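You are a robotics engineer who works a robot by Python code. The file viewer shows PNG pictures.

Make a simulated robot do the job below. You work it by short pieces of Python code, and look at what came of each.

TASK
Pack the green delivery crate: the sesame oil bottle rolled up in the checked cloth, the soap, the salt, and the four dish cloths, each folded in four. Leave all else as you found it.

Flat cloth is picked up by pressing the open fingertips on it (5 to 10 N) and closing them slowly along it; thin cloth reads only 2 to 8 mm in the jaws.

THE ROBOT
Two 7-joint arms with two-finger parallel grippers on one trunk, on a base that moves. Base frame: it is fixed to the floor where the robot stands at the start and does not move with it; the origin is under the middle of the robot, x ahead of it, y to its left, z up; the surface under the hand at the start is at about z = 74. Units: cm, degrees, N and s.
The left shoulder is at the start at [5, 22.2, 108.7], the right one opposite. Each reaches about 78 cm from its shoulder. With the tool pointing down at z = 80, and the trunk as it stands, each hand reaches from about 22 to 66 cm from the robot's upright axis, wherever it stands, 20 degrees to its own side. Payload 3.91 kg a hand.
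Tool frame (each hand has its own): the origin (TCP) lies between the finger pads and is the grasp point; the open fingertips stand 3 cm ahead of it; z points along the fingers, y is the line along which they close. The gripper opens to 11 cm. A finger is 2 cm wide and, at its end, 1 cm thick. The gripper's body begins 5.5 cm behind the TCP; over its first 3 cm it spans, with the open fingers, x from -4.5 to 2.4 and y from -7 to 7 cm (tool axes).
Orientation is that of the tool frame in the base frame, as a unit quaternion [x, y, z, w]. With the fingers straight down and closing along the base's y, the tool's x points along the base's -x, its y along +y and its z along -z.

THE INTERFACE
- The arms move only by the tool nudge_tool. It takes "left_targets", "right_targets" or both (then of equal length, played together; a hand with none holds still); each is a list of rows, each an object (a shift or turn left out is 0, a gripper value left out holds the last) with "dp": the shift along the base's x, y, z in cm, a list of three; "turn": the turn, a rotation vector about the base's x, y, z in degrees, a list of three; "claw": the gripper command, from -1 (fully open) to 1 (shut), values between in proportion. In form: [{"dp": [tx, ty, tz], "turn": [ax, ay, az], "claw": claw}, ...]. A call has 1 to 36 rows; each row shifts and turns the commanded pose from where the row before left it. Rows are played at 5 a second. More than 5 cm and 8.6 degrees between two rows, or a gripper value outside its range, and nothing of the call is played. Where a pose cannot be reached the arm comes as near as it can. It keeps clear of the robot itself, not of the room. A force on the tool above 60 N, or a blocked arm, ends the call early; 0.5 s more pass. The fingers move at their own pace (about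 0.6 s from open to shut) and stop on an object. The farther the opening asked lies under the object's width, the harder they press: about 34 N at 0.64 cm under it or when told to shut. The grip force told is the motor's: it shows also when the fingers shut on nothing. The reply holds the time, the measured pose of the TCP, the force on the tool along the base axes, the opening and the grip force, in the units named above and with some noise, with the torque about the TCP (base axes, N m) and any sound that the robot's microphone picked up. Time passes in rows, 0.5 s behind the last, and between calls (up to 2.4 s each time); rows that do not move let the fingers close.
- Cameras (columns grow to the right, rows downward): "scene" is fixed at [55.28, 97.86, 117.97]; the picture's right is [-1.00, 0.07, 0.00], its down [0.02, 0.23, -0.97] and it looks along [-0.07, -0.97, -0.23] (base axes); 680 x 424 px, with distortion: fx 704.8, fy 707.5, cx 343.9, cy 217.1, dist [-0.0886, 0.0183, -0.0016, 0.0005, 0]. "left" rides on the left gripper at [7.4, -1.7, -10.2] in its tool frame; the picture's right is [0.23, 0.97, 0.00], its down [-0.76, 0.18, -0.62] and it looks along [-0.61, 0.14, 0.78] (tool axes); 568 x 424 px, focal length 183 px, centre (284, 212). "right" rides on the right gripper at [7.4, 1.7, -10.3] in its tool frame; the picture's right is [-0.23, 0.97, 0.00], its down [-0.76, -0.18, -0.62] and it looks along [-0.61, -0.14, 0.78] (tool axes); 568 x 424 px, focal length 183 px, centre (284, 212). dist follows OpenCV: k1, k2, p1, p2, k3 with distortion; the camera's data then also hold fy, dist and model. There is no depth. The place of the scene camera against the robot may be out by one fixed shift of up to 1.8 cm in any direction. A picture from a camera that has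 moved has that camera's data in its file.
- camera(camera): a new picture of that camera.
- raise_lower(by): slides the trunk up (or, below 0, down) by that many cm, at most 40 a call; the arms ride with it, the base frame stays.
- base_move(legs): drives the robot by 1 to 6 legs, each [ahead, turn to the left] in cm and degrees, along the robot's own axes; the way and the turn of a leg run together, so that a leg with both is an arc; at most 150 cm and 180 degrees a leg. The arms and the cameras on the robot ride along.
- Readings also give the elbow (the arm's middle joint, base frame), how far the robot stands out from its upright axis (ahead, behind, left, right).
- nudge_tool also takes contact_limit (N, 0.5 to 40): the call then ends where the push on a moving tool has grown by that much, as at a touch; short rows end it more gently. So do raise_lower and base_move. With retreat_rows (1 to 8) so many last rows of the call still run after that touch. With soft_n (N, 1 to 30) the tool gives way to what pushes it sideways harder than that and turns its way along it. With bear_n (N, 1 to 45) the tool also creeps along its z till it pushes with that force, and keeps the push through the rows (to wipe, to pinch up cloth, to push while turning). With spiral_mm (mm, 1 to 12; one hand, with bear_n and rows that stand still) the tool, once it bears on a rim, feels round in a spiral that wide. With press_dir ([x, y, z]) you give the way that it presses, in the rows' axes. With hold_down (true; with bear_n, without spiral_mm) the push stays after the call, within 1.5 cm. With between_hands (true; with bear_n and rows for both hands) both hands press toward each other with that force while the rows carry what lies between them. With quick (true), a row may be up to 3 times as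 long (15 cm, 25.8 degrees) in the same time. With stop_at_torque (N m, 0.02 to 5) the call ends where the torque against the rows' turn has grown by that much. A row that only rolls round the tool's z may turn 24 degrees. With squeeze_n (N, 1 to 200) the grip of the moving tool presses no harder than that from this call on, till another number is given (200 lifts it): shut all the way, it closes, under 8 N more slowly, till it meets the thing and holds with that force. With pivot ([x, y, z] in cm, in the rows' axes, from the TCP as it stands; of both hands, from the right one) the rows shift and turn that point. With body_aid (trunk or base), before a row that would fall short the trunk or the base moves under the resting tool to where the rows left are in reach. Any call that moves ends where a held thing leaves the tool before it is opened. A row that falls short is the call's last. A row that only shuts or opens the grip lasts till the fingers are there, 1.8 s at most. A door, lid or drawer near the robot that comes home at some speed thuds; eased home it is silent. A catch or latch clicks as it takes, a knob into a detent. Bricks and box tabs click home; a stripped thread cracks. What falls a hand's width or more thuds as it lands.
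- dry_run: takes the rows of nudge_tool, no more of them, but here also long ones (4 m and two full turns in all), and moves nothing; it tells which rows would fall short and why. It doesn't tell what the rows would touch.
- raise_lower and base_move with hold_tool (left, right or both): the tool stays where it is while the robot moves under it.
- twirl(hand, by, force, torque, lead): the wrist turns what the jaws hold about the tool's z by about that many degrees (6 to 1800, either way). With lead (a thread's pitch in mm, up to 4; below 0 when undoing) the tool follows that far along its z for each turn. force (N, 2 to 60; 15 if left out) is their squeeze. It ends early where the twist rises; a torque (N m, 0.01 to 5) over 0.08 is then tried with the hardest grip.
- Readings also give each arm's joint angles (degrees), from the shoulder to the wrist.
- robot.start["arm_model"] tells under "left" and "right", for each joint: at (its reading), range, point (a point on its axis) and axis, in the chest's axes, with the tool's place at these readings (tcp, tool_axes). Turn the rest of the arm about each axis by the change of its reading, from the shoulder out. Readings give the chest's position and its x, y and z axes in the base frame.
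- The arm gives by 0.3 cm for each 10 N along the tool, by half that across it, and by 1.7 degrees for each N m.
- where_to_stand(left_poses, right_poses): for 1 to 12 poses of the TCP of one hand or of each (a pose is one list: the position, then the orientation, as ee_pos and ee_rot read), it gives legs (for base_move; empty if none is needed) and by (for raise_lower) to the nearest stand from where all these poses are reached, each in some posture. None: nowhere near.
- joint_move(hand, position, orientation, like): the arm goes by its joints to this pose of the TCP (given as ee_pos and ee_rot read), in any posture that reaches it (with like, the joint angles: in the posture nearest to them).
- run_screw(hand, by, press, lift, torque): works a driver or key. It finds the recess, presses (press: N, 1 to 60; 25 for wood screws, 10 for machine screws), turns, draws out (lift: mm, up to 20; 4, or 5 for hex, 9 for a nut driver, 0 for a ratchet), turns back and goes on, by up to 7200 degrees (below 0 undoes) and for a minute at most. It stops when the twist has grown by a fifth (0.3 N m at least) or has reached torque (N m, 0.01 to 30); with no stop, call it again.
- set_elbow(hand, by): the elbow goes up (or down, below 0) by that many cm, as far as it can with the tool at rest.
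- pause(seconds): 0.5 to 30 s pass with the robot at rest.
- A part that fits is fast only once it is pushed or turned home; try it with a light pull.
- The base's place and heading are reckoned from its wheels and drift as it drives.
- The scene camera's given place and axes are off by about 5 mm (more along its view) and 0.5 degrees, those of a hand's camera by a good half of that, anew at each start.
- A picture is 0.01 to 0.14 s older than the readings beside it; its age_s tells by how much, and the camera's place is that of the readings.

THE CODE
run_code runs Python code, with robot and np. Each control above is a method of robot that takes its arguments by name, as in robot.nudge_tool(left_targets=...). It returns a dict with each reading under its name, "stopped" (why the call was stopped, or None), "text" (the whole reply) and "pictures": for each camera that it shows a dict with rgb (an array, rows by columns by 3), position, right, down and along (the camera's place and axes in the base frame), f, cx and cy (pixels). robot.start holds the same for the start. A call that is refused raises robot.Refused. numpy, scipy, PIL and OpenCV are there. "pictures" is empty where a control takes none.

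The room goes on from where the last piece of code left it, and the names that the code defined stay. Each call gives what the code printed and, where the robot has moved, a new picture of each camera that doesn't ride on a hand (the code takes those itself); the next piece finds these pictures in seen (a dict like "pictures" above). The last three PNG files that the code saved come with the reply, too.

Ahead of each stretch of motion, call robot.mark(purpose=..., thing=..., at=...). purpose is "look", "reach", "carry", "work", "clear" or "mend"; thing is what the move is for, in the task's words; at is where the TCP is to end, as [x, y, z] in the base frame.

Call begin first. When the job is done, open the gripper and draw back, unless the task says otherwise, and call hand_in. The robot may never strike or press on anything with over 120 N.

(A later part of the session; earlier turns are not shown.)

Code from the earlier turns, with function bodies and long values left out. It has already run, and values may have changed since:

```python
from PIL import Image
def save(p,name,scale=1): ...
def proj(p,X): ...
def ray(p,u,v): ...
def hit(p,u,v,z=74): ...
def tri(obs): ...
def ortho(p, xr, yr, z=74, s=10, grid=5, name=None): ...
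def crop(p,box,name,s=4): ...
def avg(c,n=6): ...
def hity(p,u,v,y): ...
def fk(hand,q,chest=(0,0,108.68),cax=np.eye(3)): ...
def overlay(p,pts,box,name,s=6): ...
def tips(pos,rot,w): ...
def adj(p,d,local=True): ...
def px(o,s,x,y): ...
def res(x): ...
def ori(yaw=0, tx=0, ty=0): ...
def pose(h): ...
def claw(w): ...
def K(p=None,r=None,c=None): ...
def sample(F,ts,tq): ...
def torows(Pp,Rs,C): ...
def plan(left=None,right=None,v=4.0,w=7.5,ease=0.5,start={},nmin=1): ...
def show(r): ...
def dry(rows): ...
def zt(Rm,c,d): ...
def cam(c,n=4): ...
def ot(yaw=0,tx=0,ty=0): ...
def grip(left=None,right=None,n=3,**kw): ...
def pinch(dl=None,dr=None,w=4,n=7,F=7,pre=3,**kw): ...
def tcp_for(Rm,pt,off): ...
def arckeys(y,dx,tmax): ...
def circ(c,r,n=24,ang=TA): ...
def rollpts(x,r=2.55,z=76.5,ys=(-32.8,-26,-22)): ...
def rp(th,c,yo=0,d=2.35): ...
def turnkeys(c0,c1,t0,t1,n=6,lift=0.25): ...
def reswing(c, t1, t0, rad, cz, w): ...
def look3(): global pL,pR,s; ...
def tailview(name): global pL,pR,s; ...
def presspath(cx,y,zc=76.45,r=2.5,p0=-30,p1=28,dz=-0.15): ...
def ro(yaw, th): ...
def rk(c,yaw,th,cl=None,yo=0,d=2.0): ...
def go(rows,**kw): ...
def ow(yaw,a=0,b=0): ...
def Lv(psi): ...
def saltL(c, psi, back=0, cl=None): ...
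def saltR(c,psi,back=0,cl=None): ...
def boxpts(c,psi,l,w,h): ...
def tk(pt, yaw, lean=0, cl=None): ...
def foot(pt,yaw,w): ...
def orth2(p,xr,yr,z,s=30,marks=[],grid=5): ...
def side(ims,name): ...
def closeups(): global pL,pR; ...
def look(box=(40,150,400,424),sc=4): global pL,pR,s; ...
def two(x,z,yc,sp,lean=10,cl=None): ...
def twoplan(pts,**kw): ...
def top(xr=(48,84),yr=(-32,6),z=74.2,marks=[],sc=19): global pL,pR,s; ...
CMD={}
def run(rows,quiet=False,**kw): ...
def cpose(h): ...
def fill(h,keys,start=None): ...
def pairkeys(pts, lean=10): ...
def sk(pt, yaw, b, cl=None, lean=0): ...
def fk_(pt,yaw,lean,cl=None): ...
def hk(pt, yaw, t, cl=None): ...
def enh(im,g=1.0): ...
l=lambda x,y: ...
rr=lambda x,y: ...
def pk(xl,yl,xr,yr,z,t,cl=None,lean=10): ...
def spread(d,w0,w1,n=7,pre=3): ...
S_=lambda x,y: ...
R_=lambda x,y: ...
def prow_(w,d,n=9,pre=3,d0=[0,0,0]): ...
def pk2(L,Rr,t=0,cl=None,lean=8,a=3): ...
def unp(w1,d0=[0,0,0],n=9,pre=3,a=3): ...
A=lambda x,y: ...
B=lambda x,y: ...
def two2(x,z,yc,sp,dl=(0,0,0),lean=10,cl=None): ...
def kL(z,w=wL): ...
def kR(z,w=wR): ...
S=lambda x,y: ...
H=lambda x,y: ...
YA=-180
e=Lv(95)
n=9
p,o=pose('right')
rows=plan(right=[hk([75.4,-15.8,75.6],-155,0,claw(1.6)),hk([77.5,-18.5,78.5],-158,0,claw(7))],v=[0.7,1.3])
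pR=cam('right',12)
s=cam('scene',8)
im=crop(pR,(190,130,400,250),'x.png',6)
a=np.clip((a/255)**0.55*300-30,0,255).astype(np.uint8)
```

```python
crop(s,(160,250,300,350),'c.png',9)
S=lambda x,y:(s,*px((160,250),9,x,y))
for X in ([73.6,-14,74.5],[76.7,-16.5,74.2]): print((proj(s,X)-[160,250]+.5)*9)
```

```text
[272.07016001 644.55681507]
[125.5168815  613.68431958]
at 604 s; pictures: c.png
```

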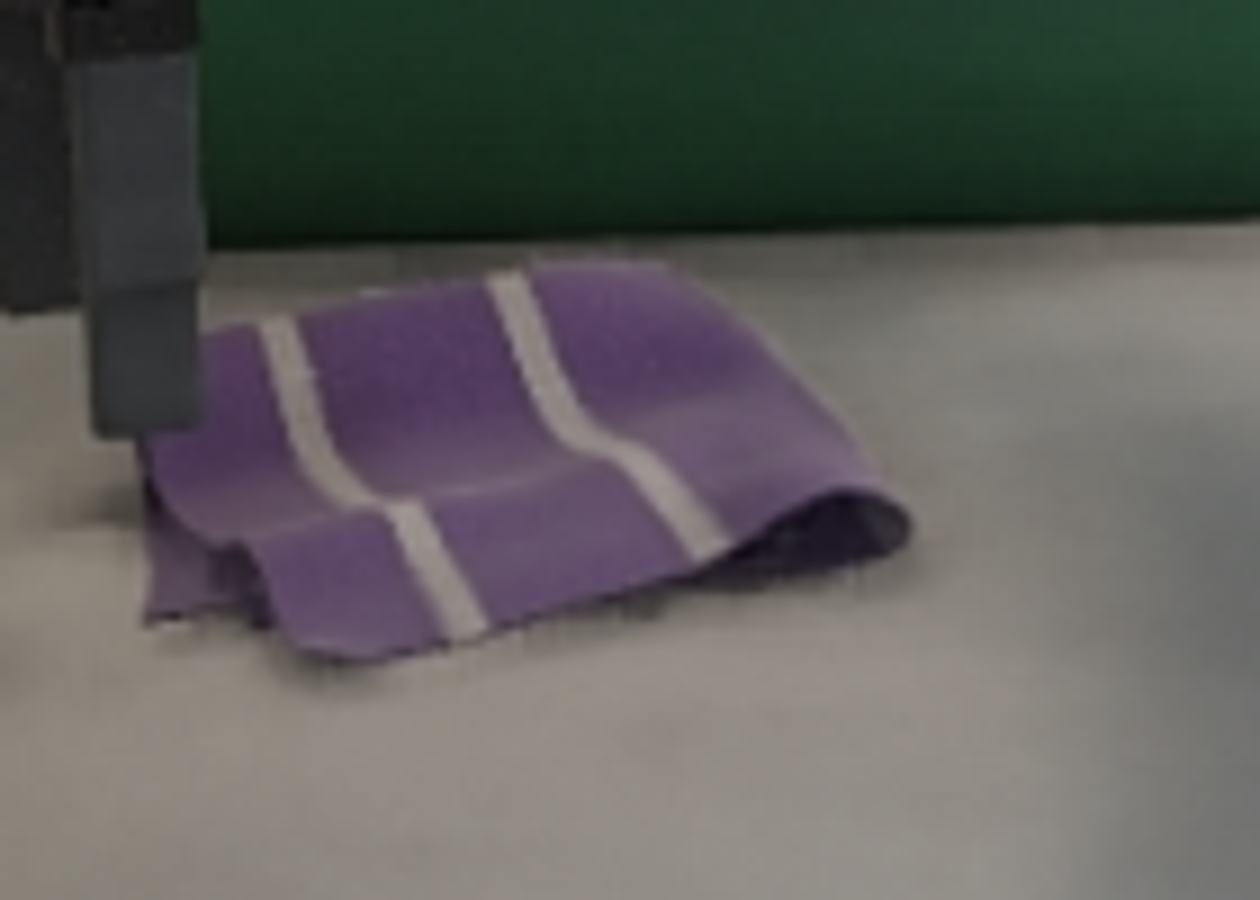

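```python
P1=hit(s,*px((160,250),9,278,320),77.2);P2=hit(s,*px((160,250),9,505,272),77.4);print(P1,P2)
robot.mark(purpose="reach",thing="spine of the folded purple dish cloth",at=[72,-25.5,79])
rows=plan(right=[hk([75,-22,79.6],-157,4,claw(6.5)),hk([72.5,-25.8,79.3],-155,10,claw(6))],v=1.6)
r=go(rows)
pR=cam('right',12);s=cam('scene',8)
crop(s,(160,250,300,350),'c.png',9);orth2(pR,(60,82),(-34,-12),76.5,42).save('a.png')
im=crop(pR,(190,90,400,230),'x.png',6)
a=np.asarray(im).astype(float); a=np.clip((a/255)**0.55*300-30,0,255).astype(np.uint8); Image.fromarray(a).save('b.png');crop(s,(160,250,300,350),'c.png',9);Image.open('a.png').save('a.png')
```

```text
[ 74.83600127 -24.76827365  77.2       ] [ 70.56126023 -27.01681056  77.4       ]
7 rows: every row is in reach
t 605.4 stopped=None
 l p[47.99, 37.51, 91.65] z[ 0.   -0.17 -0.98] x[-0.   -0.98  0.17] F[1.0, 0.1, 0.3] w6.95 g0 q[114, 114, -104, 137, -82, 98, -65] el[21.3, 50.3, 104.2]
 r p[72.3, -25.29, 82.18] z[ 0.08 -0.15 -0.99] x[0.91 0.42 0.  ] F[-0.5, -1.7, 0.9] w6.12 g0 q[57, 46, -61, 100, -121, 101, 21] el[50.1, -42.1, 97.9]
 base [26.02, 0.07, 0.2] chest [25.89, 0.17, 108.9] 
 right joints allow a turn about the tool's z of: [160.0, -200.0]
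at 605 s; pictures: scene, b.png, c.png, a.png
```

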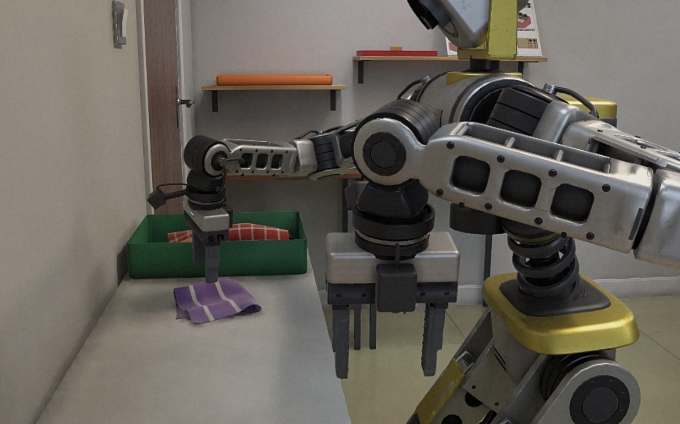

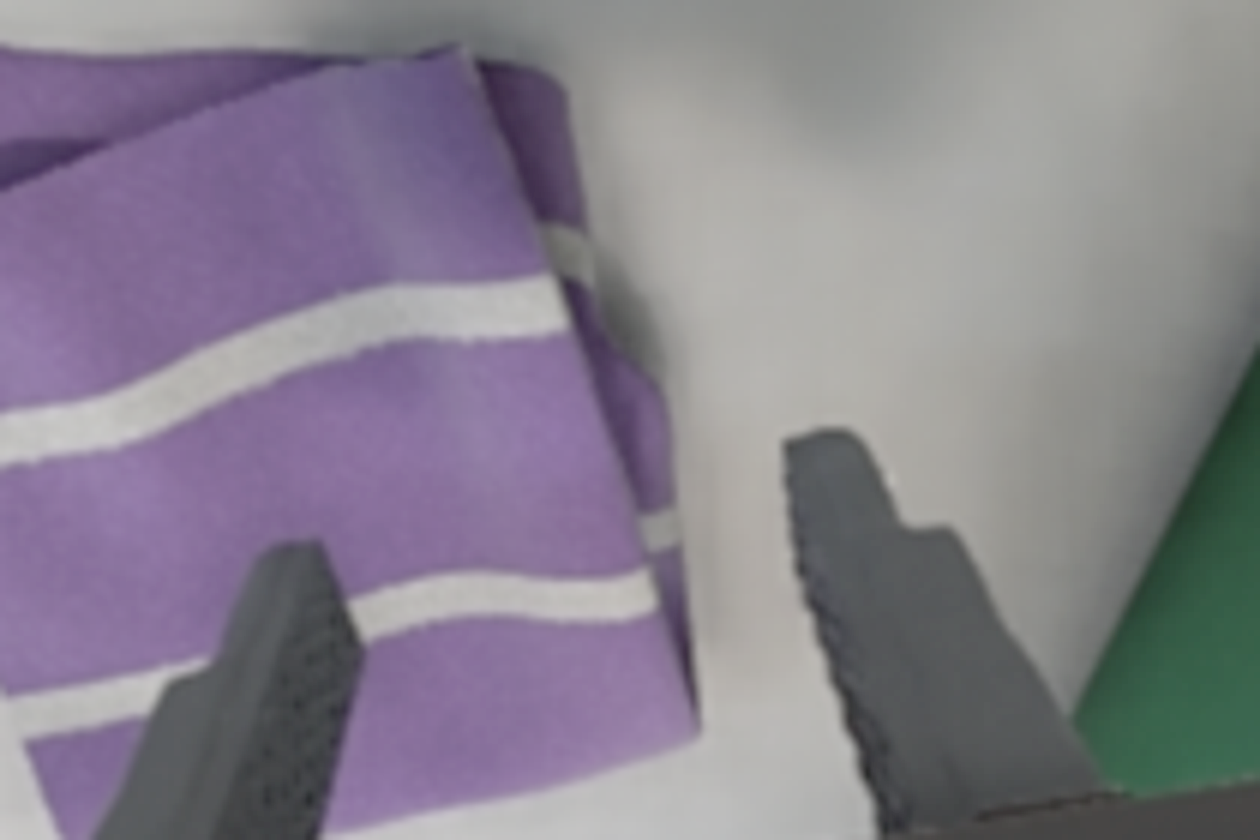

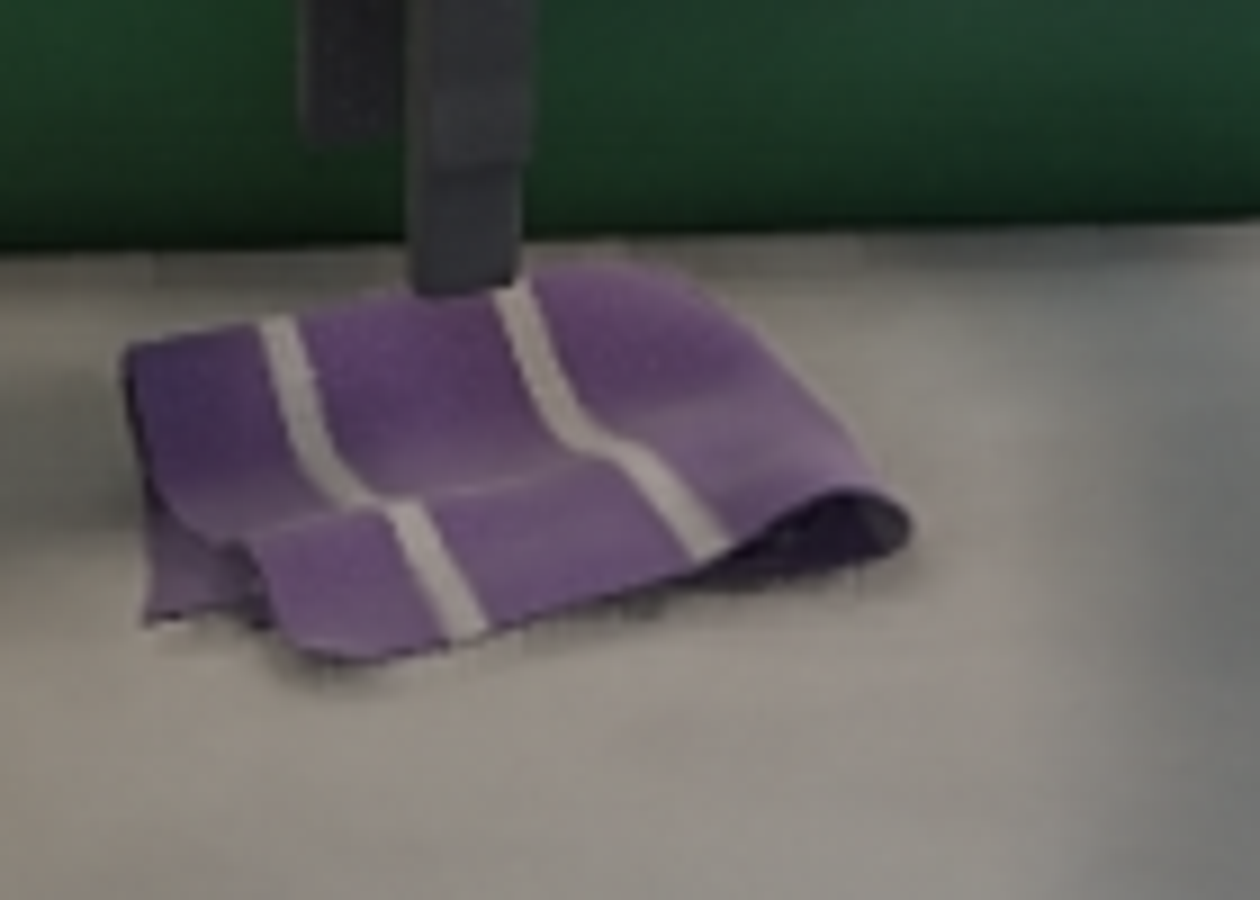

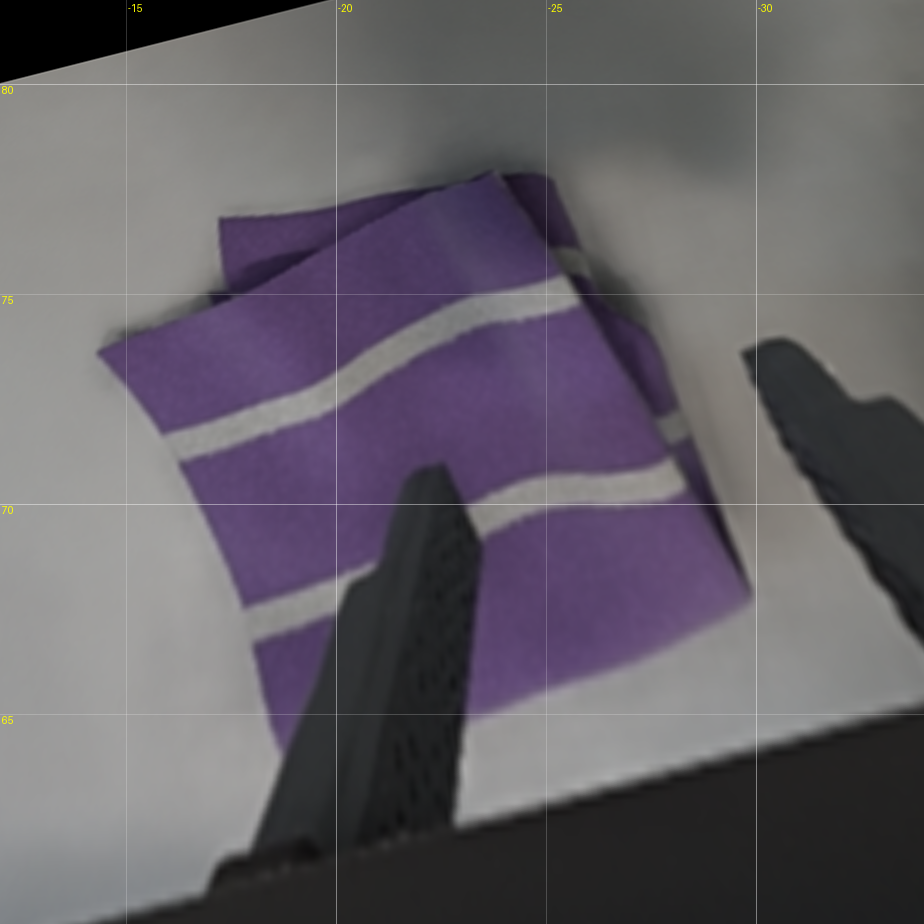

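```python
H=lambda x,y:(pR,*px((190,90),6,x,y))
for nm,a,b in [('top s1',(278,320),(558,300)),('top s2',(505,272),(650,590)),('top end',(128,350),(462,45)),('low s2',(375,292),(675,525))]:
    X,e=tri([S(*a),H(*b)]); print(nm,np.round(X,1),e)
```

```text
top s1 [ 75.1 -25.5  76.9] [array([-0.7,  0.2]), array([0.1, 1.8])]
top s2 [ 70.8 -28.   77. ] [array([-0.7,  0.5]), array([0.2, 1.5])]
top end [ 77.8 -23.7  76.9] [array([-0.9,  0.1]), array([0.1, 2.6])]
low s2 [ 72.8 -27.8  77.1] [array([ 2.7, -1.7]), array([-0.9, -6.1])]
at 605 s; pictures: none, as the robot has not moved
```

```python
YS=-149; out=Lv(31-90); cS=np.array([72.75,-26.85,0])-0.45*out
rows=plan(right=[hk(cS+[0,0,77.6],YS,9,claw(5.0)),hk(cS+[0,0,75.25],YS,9,claw(5.0))],v=1.0)
r=go(rows)
r=run({'right':[{'dp':(0.2*out+[0,0,-0.06]).tolist(),'claw':claw(x)} for x in (4.2,3.4,2.6,1.8)]+[{'dp':(0.2*out).tolist(),'claw':1},{'claw':1}]})
pR=cam('right',6);s=cam('scene',6)
crop(s,(160,250,300,350),'c.png',9);orth2(pR,(60,82),(-34,-12),74.5,42).save('a.png')
```

```text
6 rows: every row is in reach
t 606.9 stopped=None
 l p[47.99, 37.51, 91.65] z[ 0.   -0.17 -0.98] x[-0.   -0.98  0.17] F[0.9, 0.3, 0.3] w6.95 g0 q[114, 114, -104, 137, -82, 98, -65] el[21.3, 50.3, 104.2]
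 r p[72.3, -26.13, 78.26] z[ 0.08 -0.13 -0.99] x[0.86 0.51 0.  ] F[-0.4, 0.4, 0.4] w5.00 g0 q[54, 47, -63, 98, -122, 94, 14] el[49.0, -42.5, 96.9]
 base [26.02, 0.07, 0.2] chest [25.9, 0.18, 108.9] 
 right joints allow a turn about the tool's z of: [180.0, -190.0]
t 608.6 stopped=None
 l p[47.99, 37.51, 91.65] z[ 0.   -0.17 -0.98] x[-0.   -0.98  0.17] F[1.0, 0.0, 0.3] w6.95 g0 q[114, 114, -104, 137, -82, 98, -65] el[21.3, 50.3, 104.2]
 r p[72.75, -26.9, 78.05] z[ 0.08 -0.13 -0.99] x[0.86 0.51 0.  ] F[-0.9, 0.5, 1.2] w0.22 g30 q[54, 48, -63, 96, -122, 93, 12] el[48.9, -42.7, 97.0]
 base [26.02, 0.07, 0.2] chest [25.89, 0.18, 108.9] 
 right joints allow a turn about the tool's z of: [190.0, -190.0]
at 609 s; pictures: scene, c.png, a.png
```

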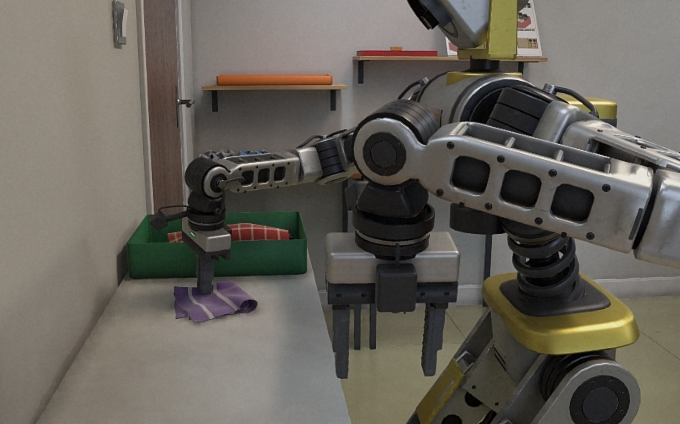

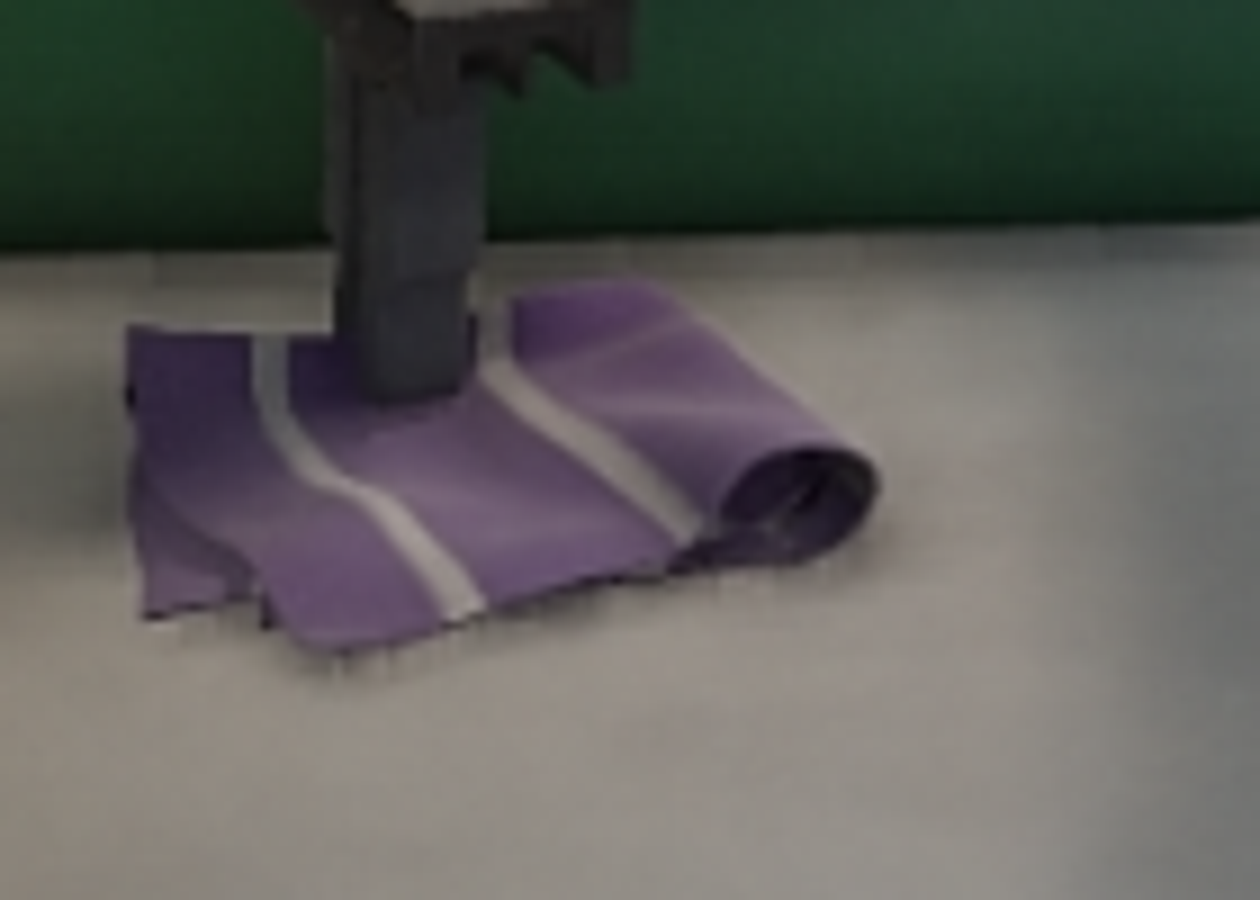

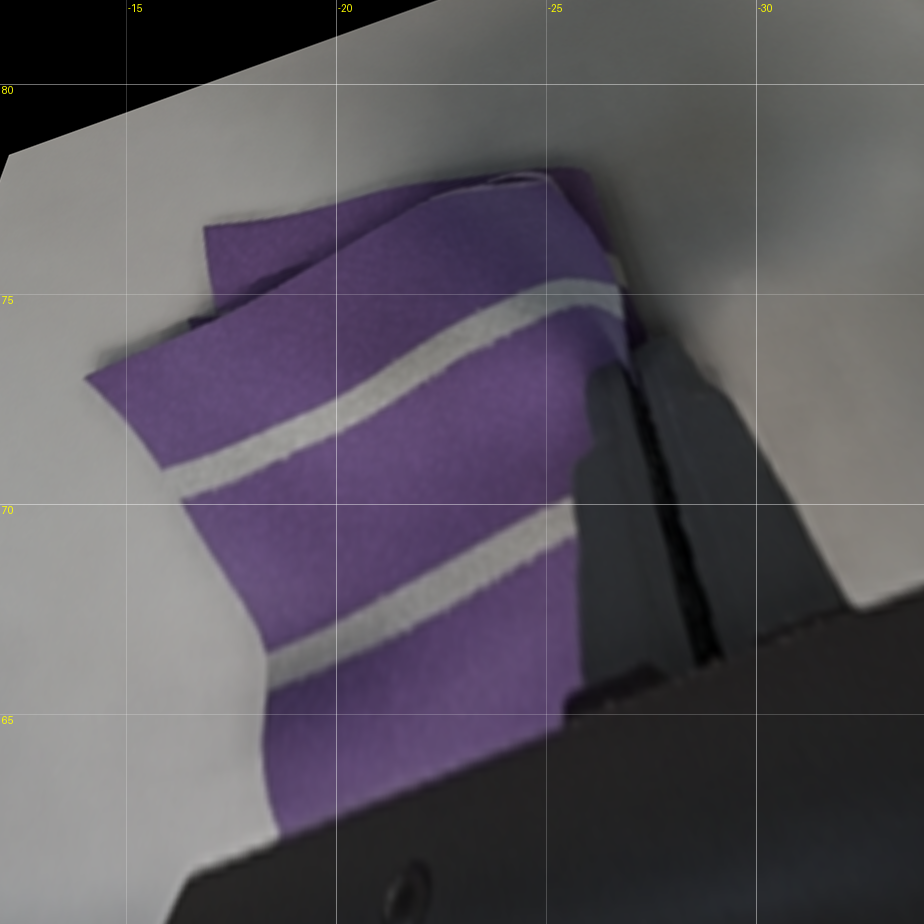

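```python
robot.mark(purpose="carry",thing="folded purple dish cloth, by its spine",at=[72,-26,83])
p,o=pose('right'); tip=p+3*o.as_matrix()[:,2]
rows=plan(right=[hk(tip+[-0.3,0.5,4.5],YS,4,1)],v=1.0)
r=go(rows)
pR=cam('right',6);s=cam('scene',6)
crop(s,(160,250,300,350),'c.png',9);crop(pR,(170,70,400,230),'a.png',5)
```

```text
6 rows: every row is in reach
t 610.1 stopped=None
 l p[47.99, 37.51, 91.65] z[ 0.   -0.17 -0.98] x[-0.   -0.98  0.17] F[1.0, 0.2, 0.5] w6.95 g0 q[114, 114, -104, 137, -82, 98, -65] el[21.3, 50.3, 104.2]
 r p[72.63, -26.69, 82.56] z[ 0.03 -0.06 -1.  ] x[ 0.86  0.52 -0.  ] F[-0.3, -0.6, 0.5] w0.22 g30 q[58, 49, -59, 97, -114, 98, 10] el[49.3, -43.1, 98.5]
 base [26.02, 0.07, 0.2] chest [25.9, 0.18, 108.9] 
 right joints allow a turn about the tool's z of: [170.0, -180.0]
at 610 s; pictures: scene, c.png, a.png
```

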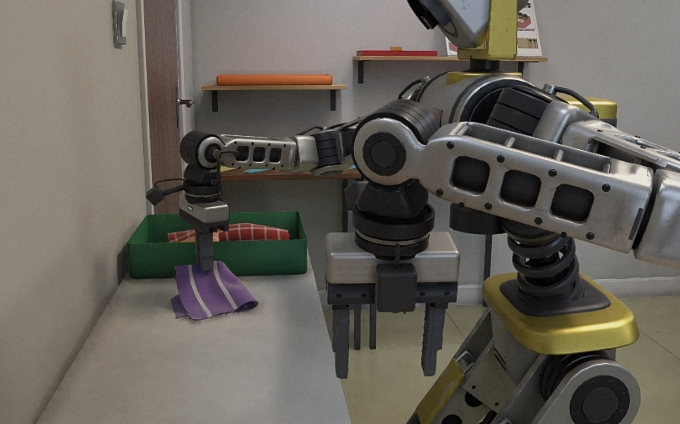

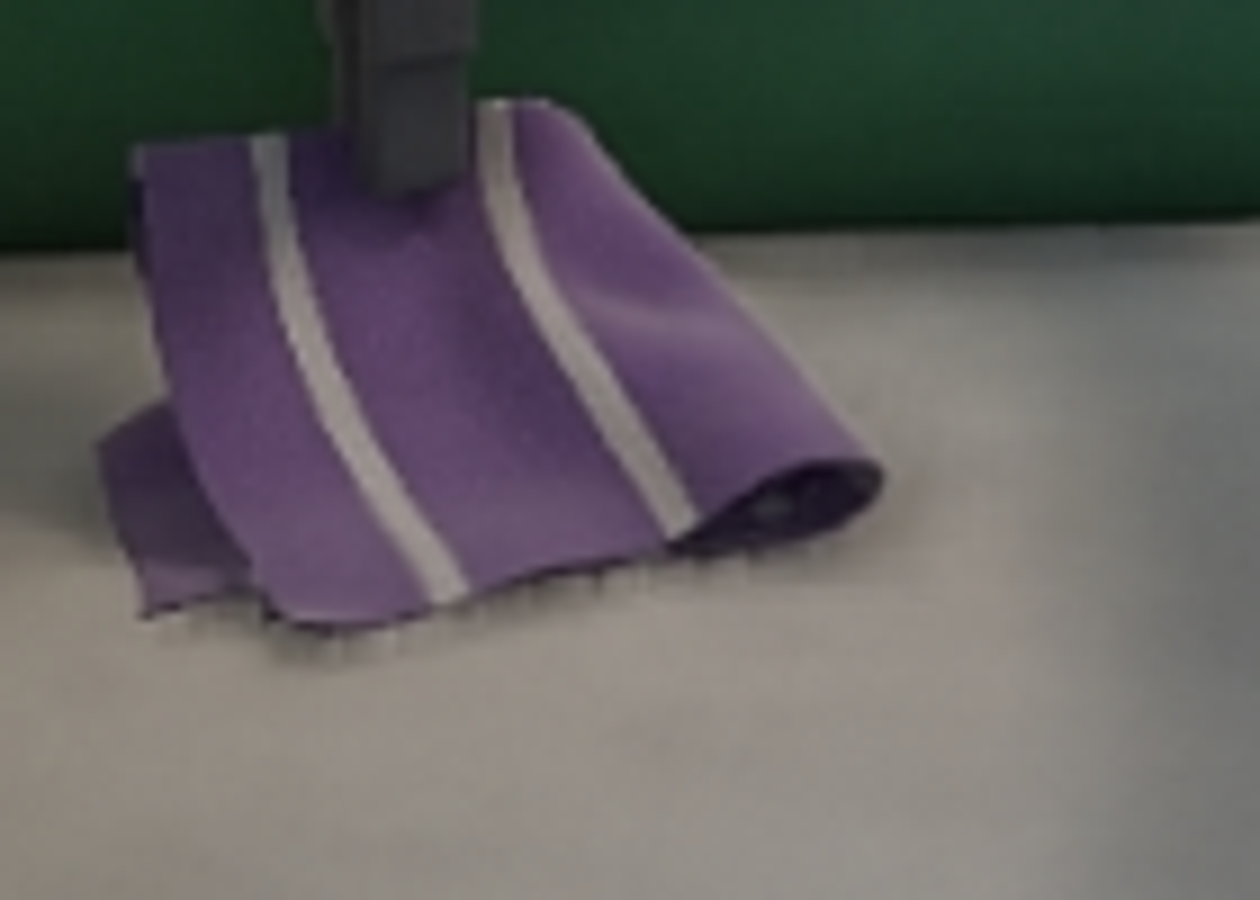

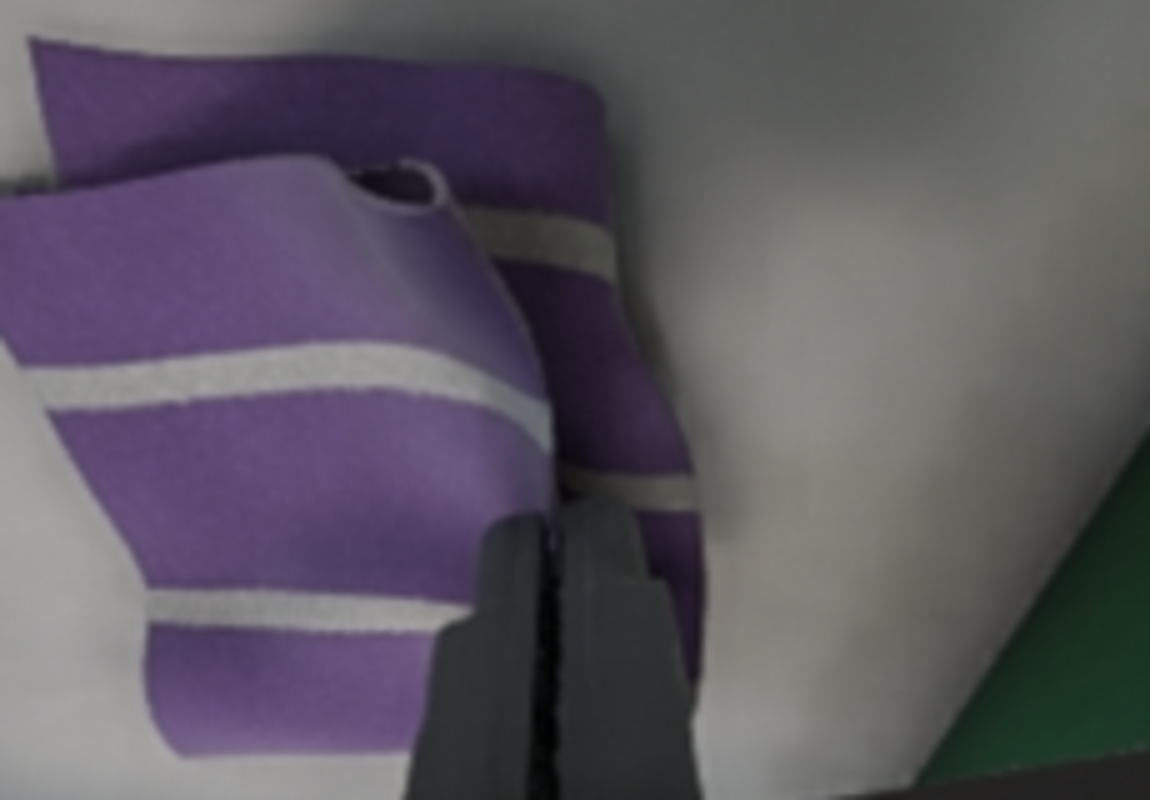

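```python
robot.mark(purpose="mend",thing="set the upper half of the purple cloth back, squarer, and grip both halves",at=[73.6,-29,78.7])
rows=plan(right=[hk([73.4,-28.5,79.2],-164,-2,1),hk([73.7,-29.3,76.0],-166,-8,1)],v=[0.7,1.0],w=4.5)
r=go(rows)
pR=cam('right',6);s=cam('scene',6)
crop(s,(160,250,300,350),'c.png',9);orth2(pR,(60,82),(-36,-12),74.5,40).save('a.png')
```

```text
9 rows: every row is in reach
t 612.3 stopped=None
 l p[48.0, 37.51, 91.65] z[ 0.   -0.17 -0.98] x[-0.   -0.98  0.17] F[1.1, 0.1, 0.1] w6.95 g0 q[114, 114, -104, 137, -82, 98, -65] el[21.3, 50.3, 104.2]
 r p[73.78, -29.68, 78.91] z[-0.03  0.13 -0.99] x[0.97 0.24 0.  ] F[-1.5, -0.4, 1.3] w0.22 g30 q[52, 50, -54, 85, -106, 91, 13] el[47.9, -43.7, 97.2]
 base [26.02, 0.07, 0.2] chest [25.9, 0.17, 108.9] 
 right joints allow a turn about the tool's z of: [160.0, -180.0]
at 612 s; pictures: scene, c.png, a.png
```

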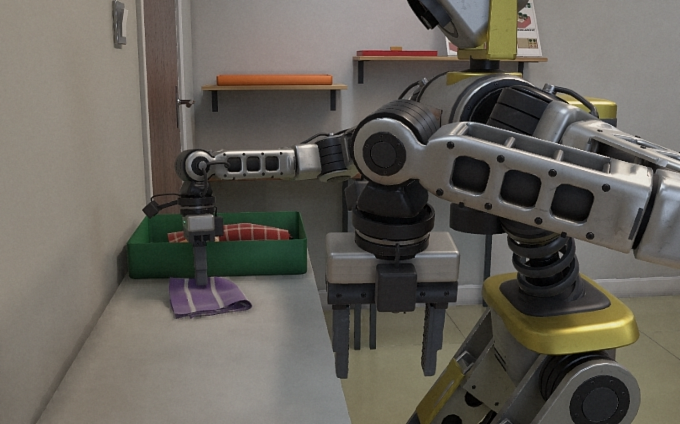

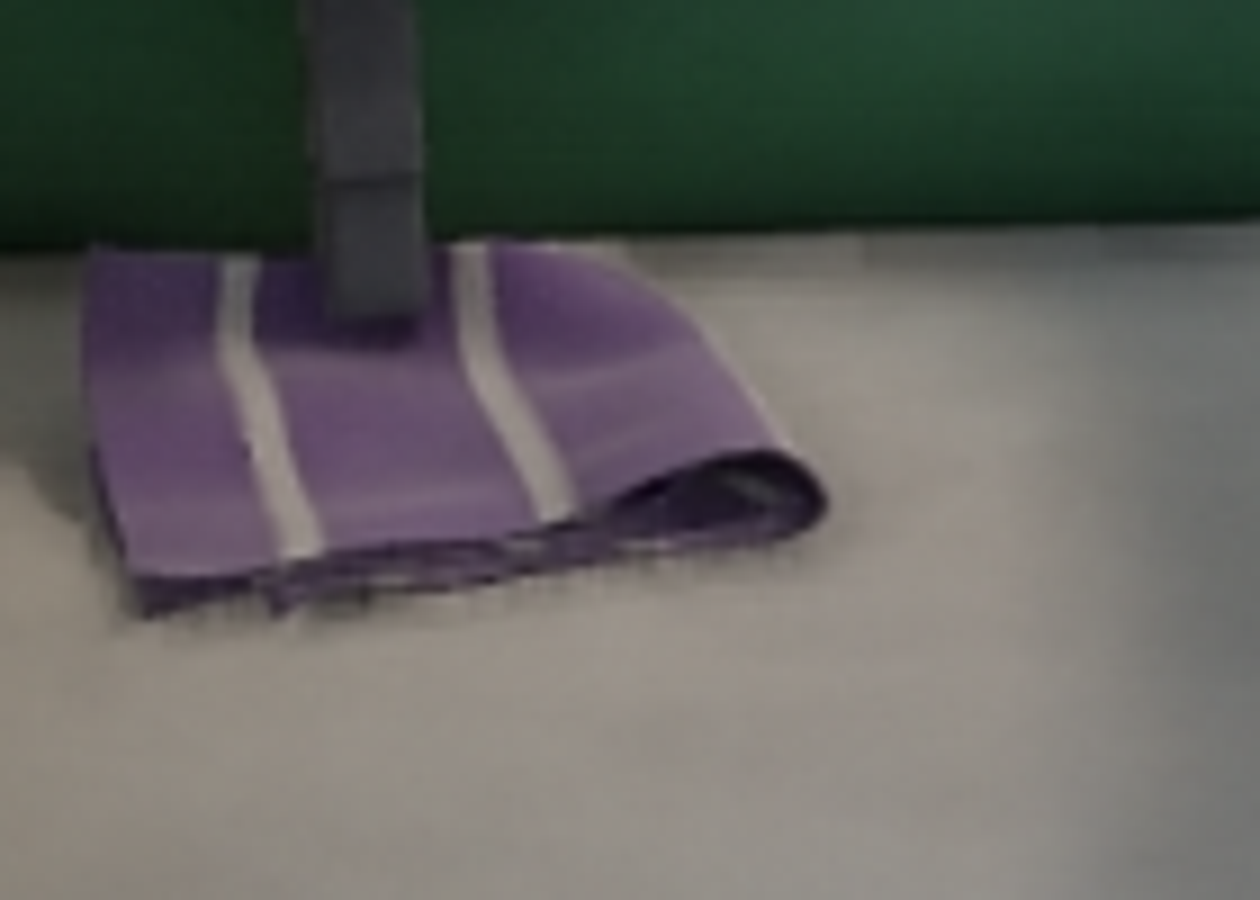

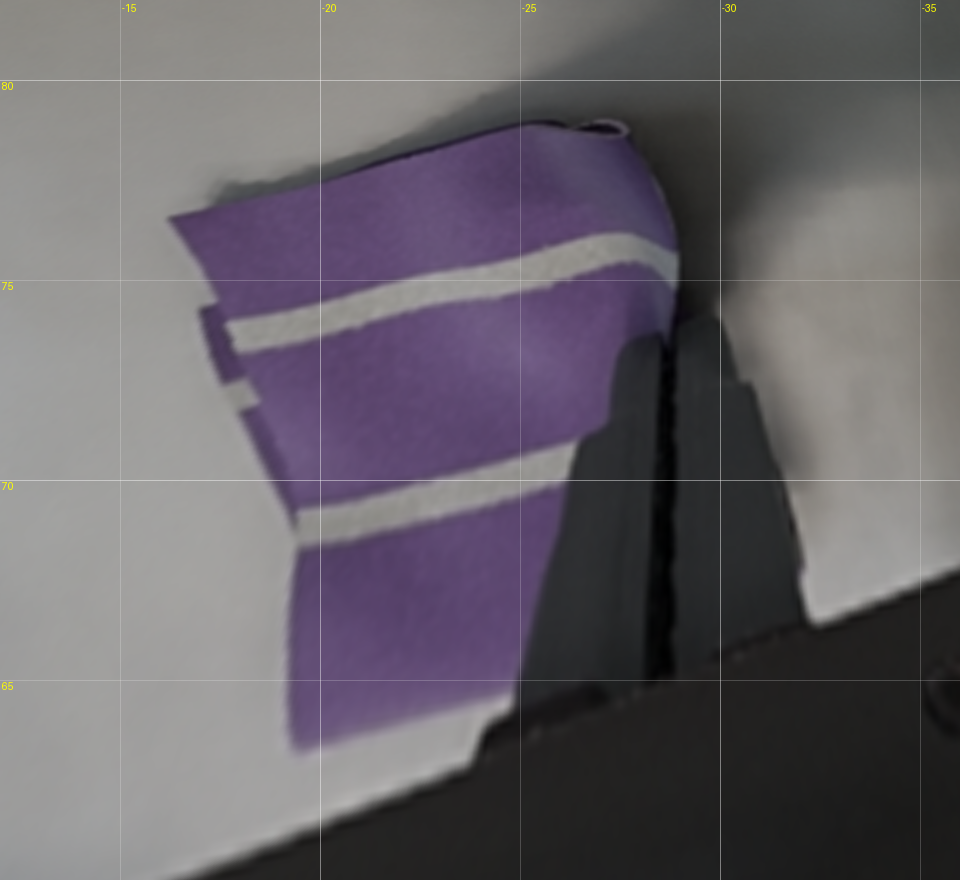

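```python
robot.mark(purpose="reach",thing="second crease of the folded purple dish cloth",at=[67,-24.5,82])
kr=[hk([73.9,-30.0,76.1],-166,-8,claw(1.8)),hk([74.2,-31.3,76.3],-166,-6,claw(2.2)),hk([73.5,-30.8,79.5],-158,-2,claw(3)),hk([70,-27.5,81.5],-112,0,claw(4.2)),hk([67.3,-24.8,80],-70,0,claw(4.6))]
rows=plan(right=kr,v=[0.4,0.8,1.5,2,2],w=7.8)
r=go(rows)
pR=cam('right',8);s=cam('scene',6)
crop(s,(160,250,300,350),'c.png',9);orth2(pR,(60,82),(-36,-12),75.5,40).save('a.png');crop(pR,(184,40,424,240),'b.png',4)
```

```text
19 rows: every row is in reach
t 616.7 stopped=None
 l p[47.99, 37.5, 91.65] z[ 0.   -0.17 -0.98] x[-0.   -0.98  0.17] F[0.7, 0.2, 0.7] w6.95 g0 q[114, 114, -104, 137, -82, 98, -65] el[21.3, 50.3, 104.2]
 r p[67.28, -24.77, 83.0] z[ 0.  0. -1.] x[-0.35  0.94  0.  ] F[-0.9, 0.0, 0.8] w4.50 g0 q[57, 55, -63, 110, -107, 95, -61] el[47.1, -45.4, 99.8]
 base [26.02, 0.07, 0.2] chest [25.89, 0.17, 108.9] 
 right joints allow a turn about the tool's z of: [240.0, -110.0]
at 617 s; pictures: scene, c.png, a.png, b.png
```

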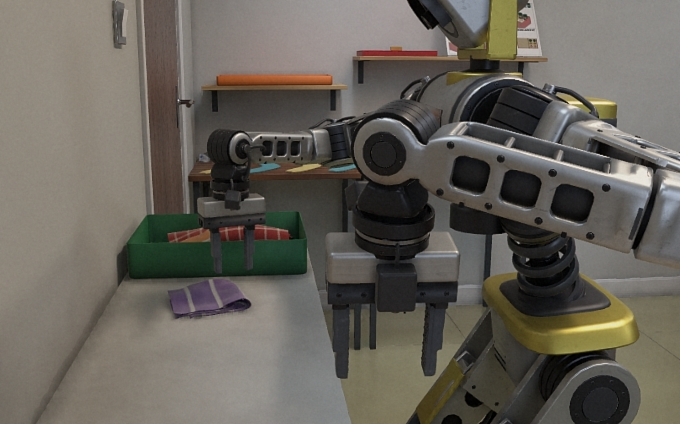

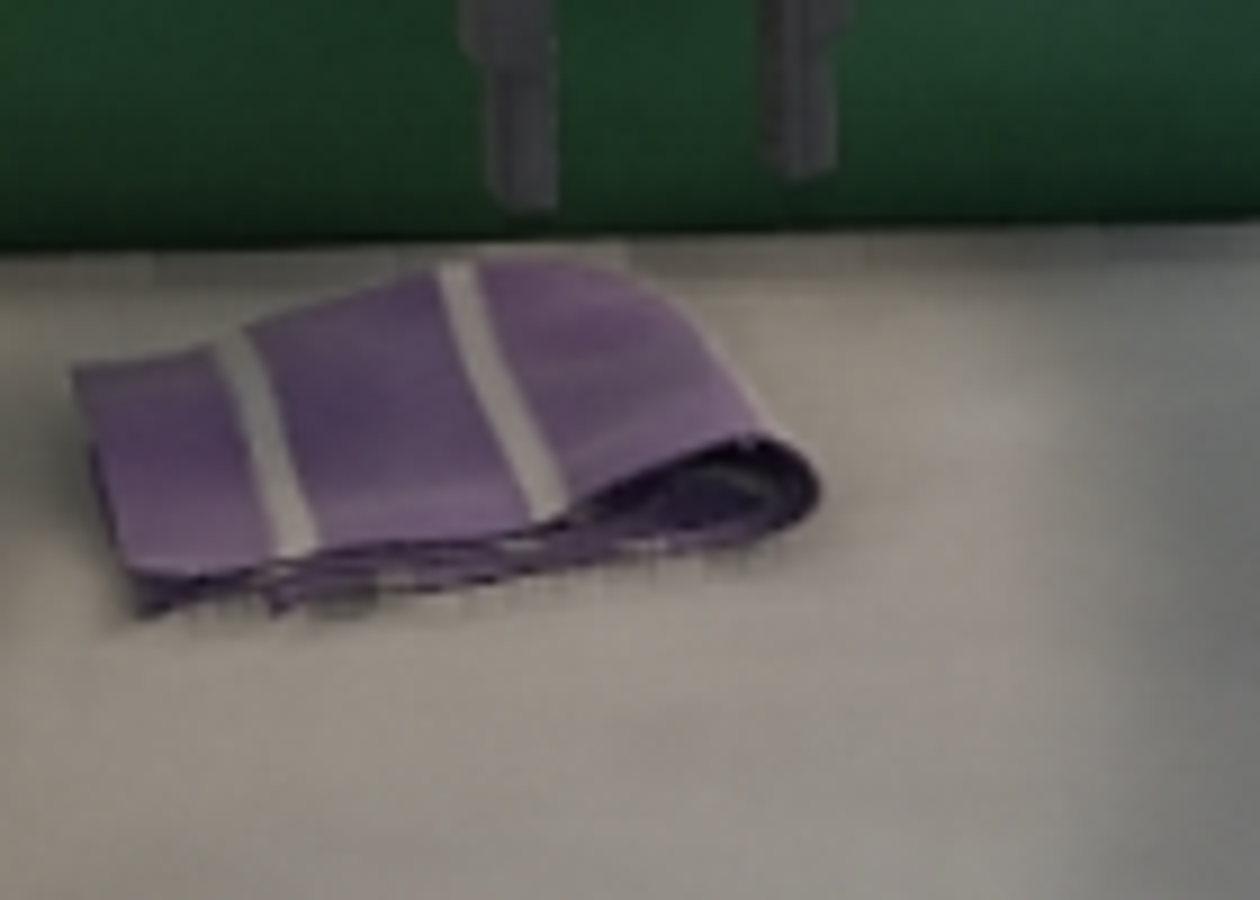

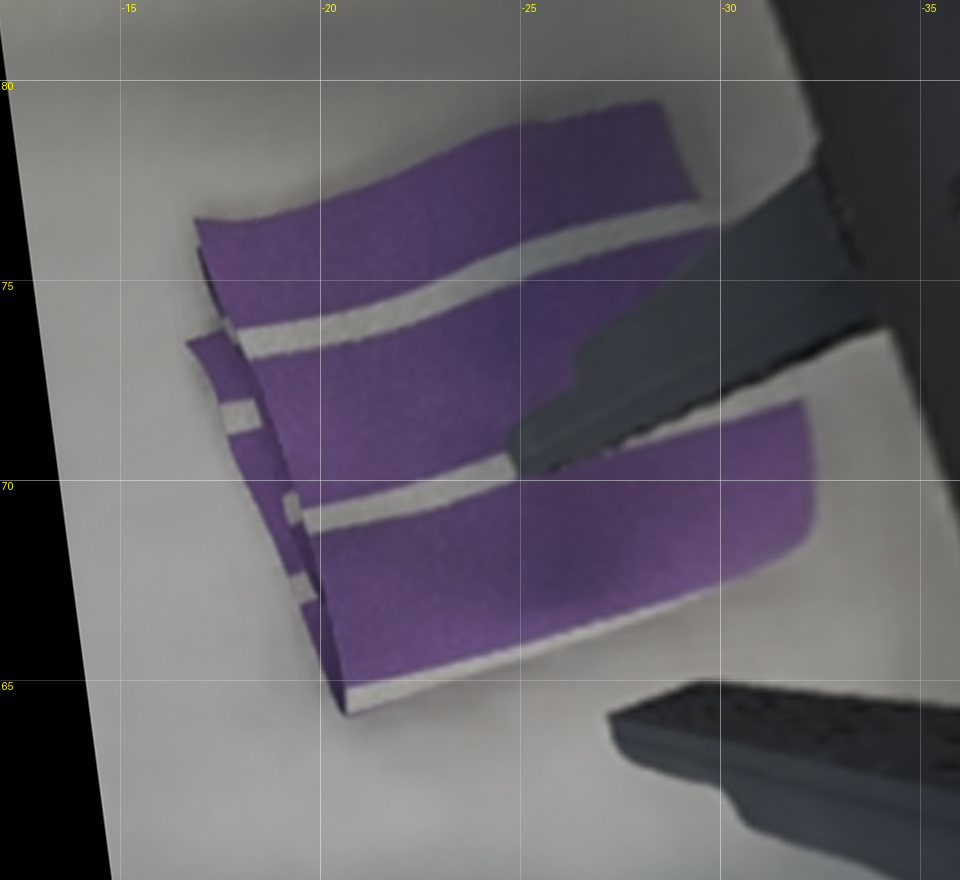

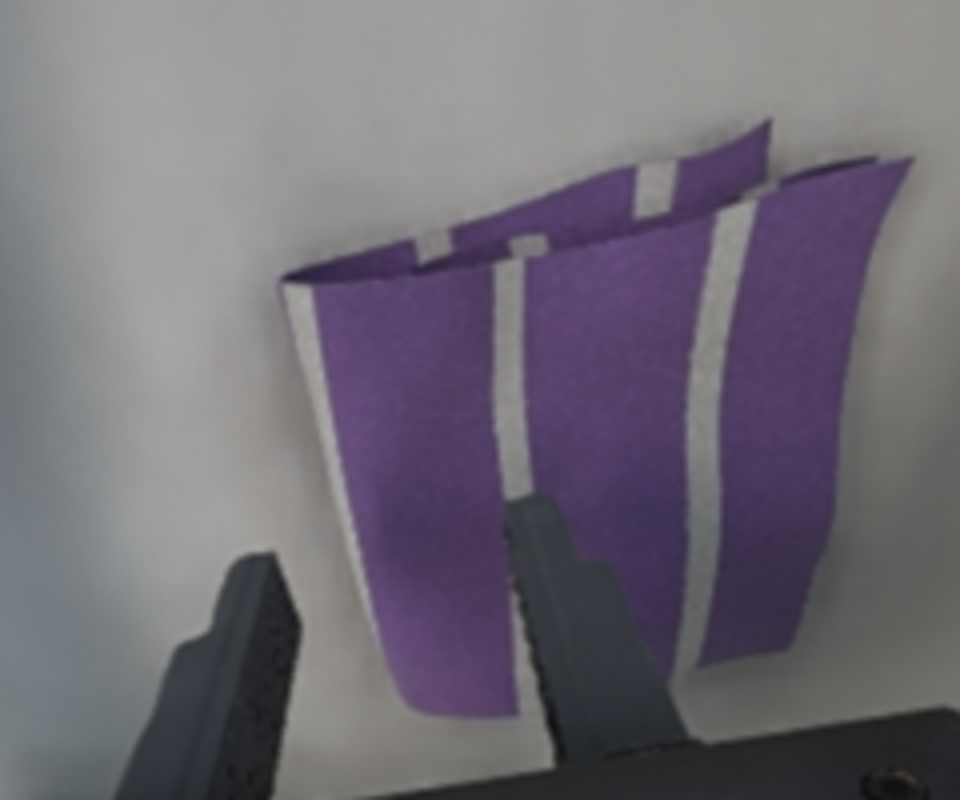

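```python
cC=np.array([65.9,-25.5,0])+1.35*Lv(19)
rows=plan(right=[hk(cC+[0,0,77.3],-71,0,claw(4.6)),hk(cC+[0,0,74.9],-71,0,claw(4.6))],v=[1.2,1.0])
r=go(rows)
r=pinch(dr=-1.9*Lv(19),w=4.6,n=8,F=7)
p,o=pose('right'); CMD['right']=(p-[0,0,0.2],o)
pR=cam('right',6);s=cam('scene',6)
crop(s,(160,250,300,350),'c.png',9);crop(pR,(184,40,424,240),'b.png',4)
```

```text
6 rows: every row is in reach
t 618.2 stopped=None
 l p[47.99, 37.51, 91.65] z[ 0.   -0.17 -0.98] x[-0.   -0.98  0.17] F[0.8, 0.4, 0.6] w6.95 g0 q[114, 114, -104, 137, -82, 98, -65] el[21.3, 50.3, 104.2]
 r p[67.23, -25.16, 77.94] z[ 0.  0. -1.] x[-0.32  0.95  0.  ] F[-0.9, -1.0, -0.5] w4.50 g0 q[52, 55, -65, 106, -112, 89, -61] el[46.5, -45.2, 98.2]
 base [26.02, 0.07, 0.2] chest [25.9, 0.18, 108.9] 
 right joints allow a turn about the tool's z of: [250.0, -110.0]
t 621.1 stopped=None
 l p[47.96, 37.55, 91.63] z[ 0.01 -0.17 -0.98] x[-0.   -0.98  0.17] F[0.7, 0.3, 0.5] w6.95 g0 q[114, 114, -104, 137, -82, 98, -65] el[21.3, 50.3, 104.2]
 r p[65.61, -25.69, 77.28] z[ 0.01  0.   -1.  ] x[-0.32  0.95 -0.  ] F[0.4, 2.2, 8.2] w0.50 g4 q[50, 58, -66, 110, -113, 87, -60] el[45.1, -46.1, 98.3]
 base [26.02, 0.07, 0.2] chest [25.86, 0.21, 108.9] 
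 right joints allow a turn about the tool's z of: [250.0, -110.0]
at 621 s; pictures: scene, c.png, b.png
```

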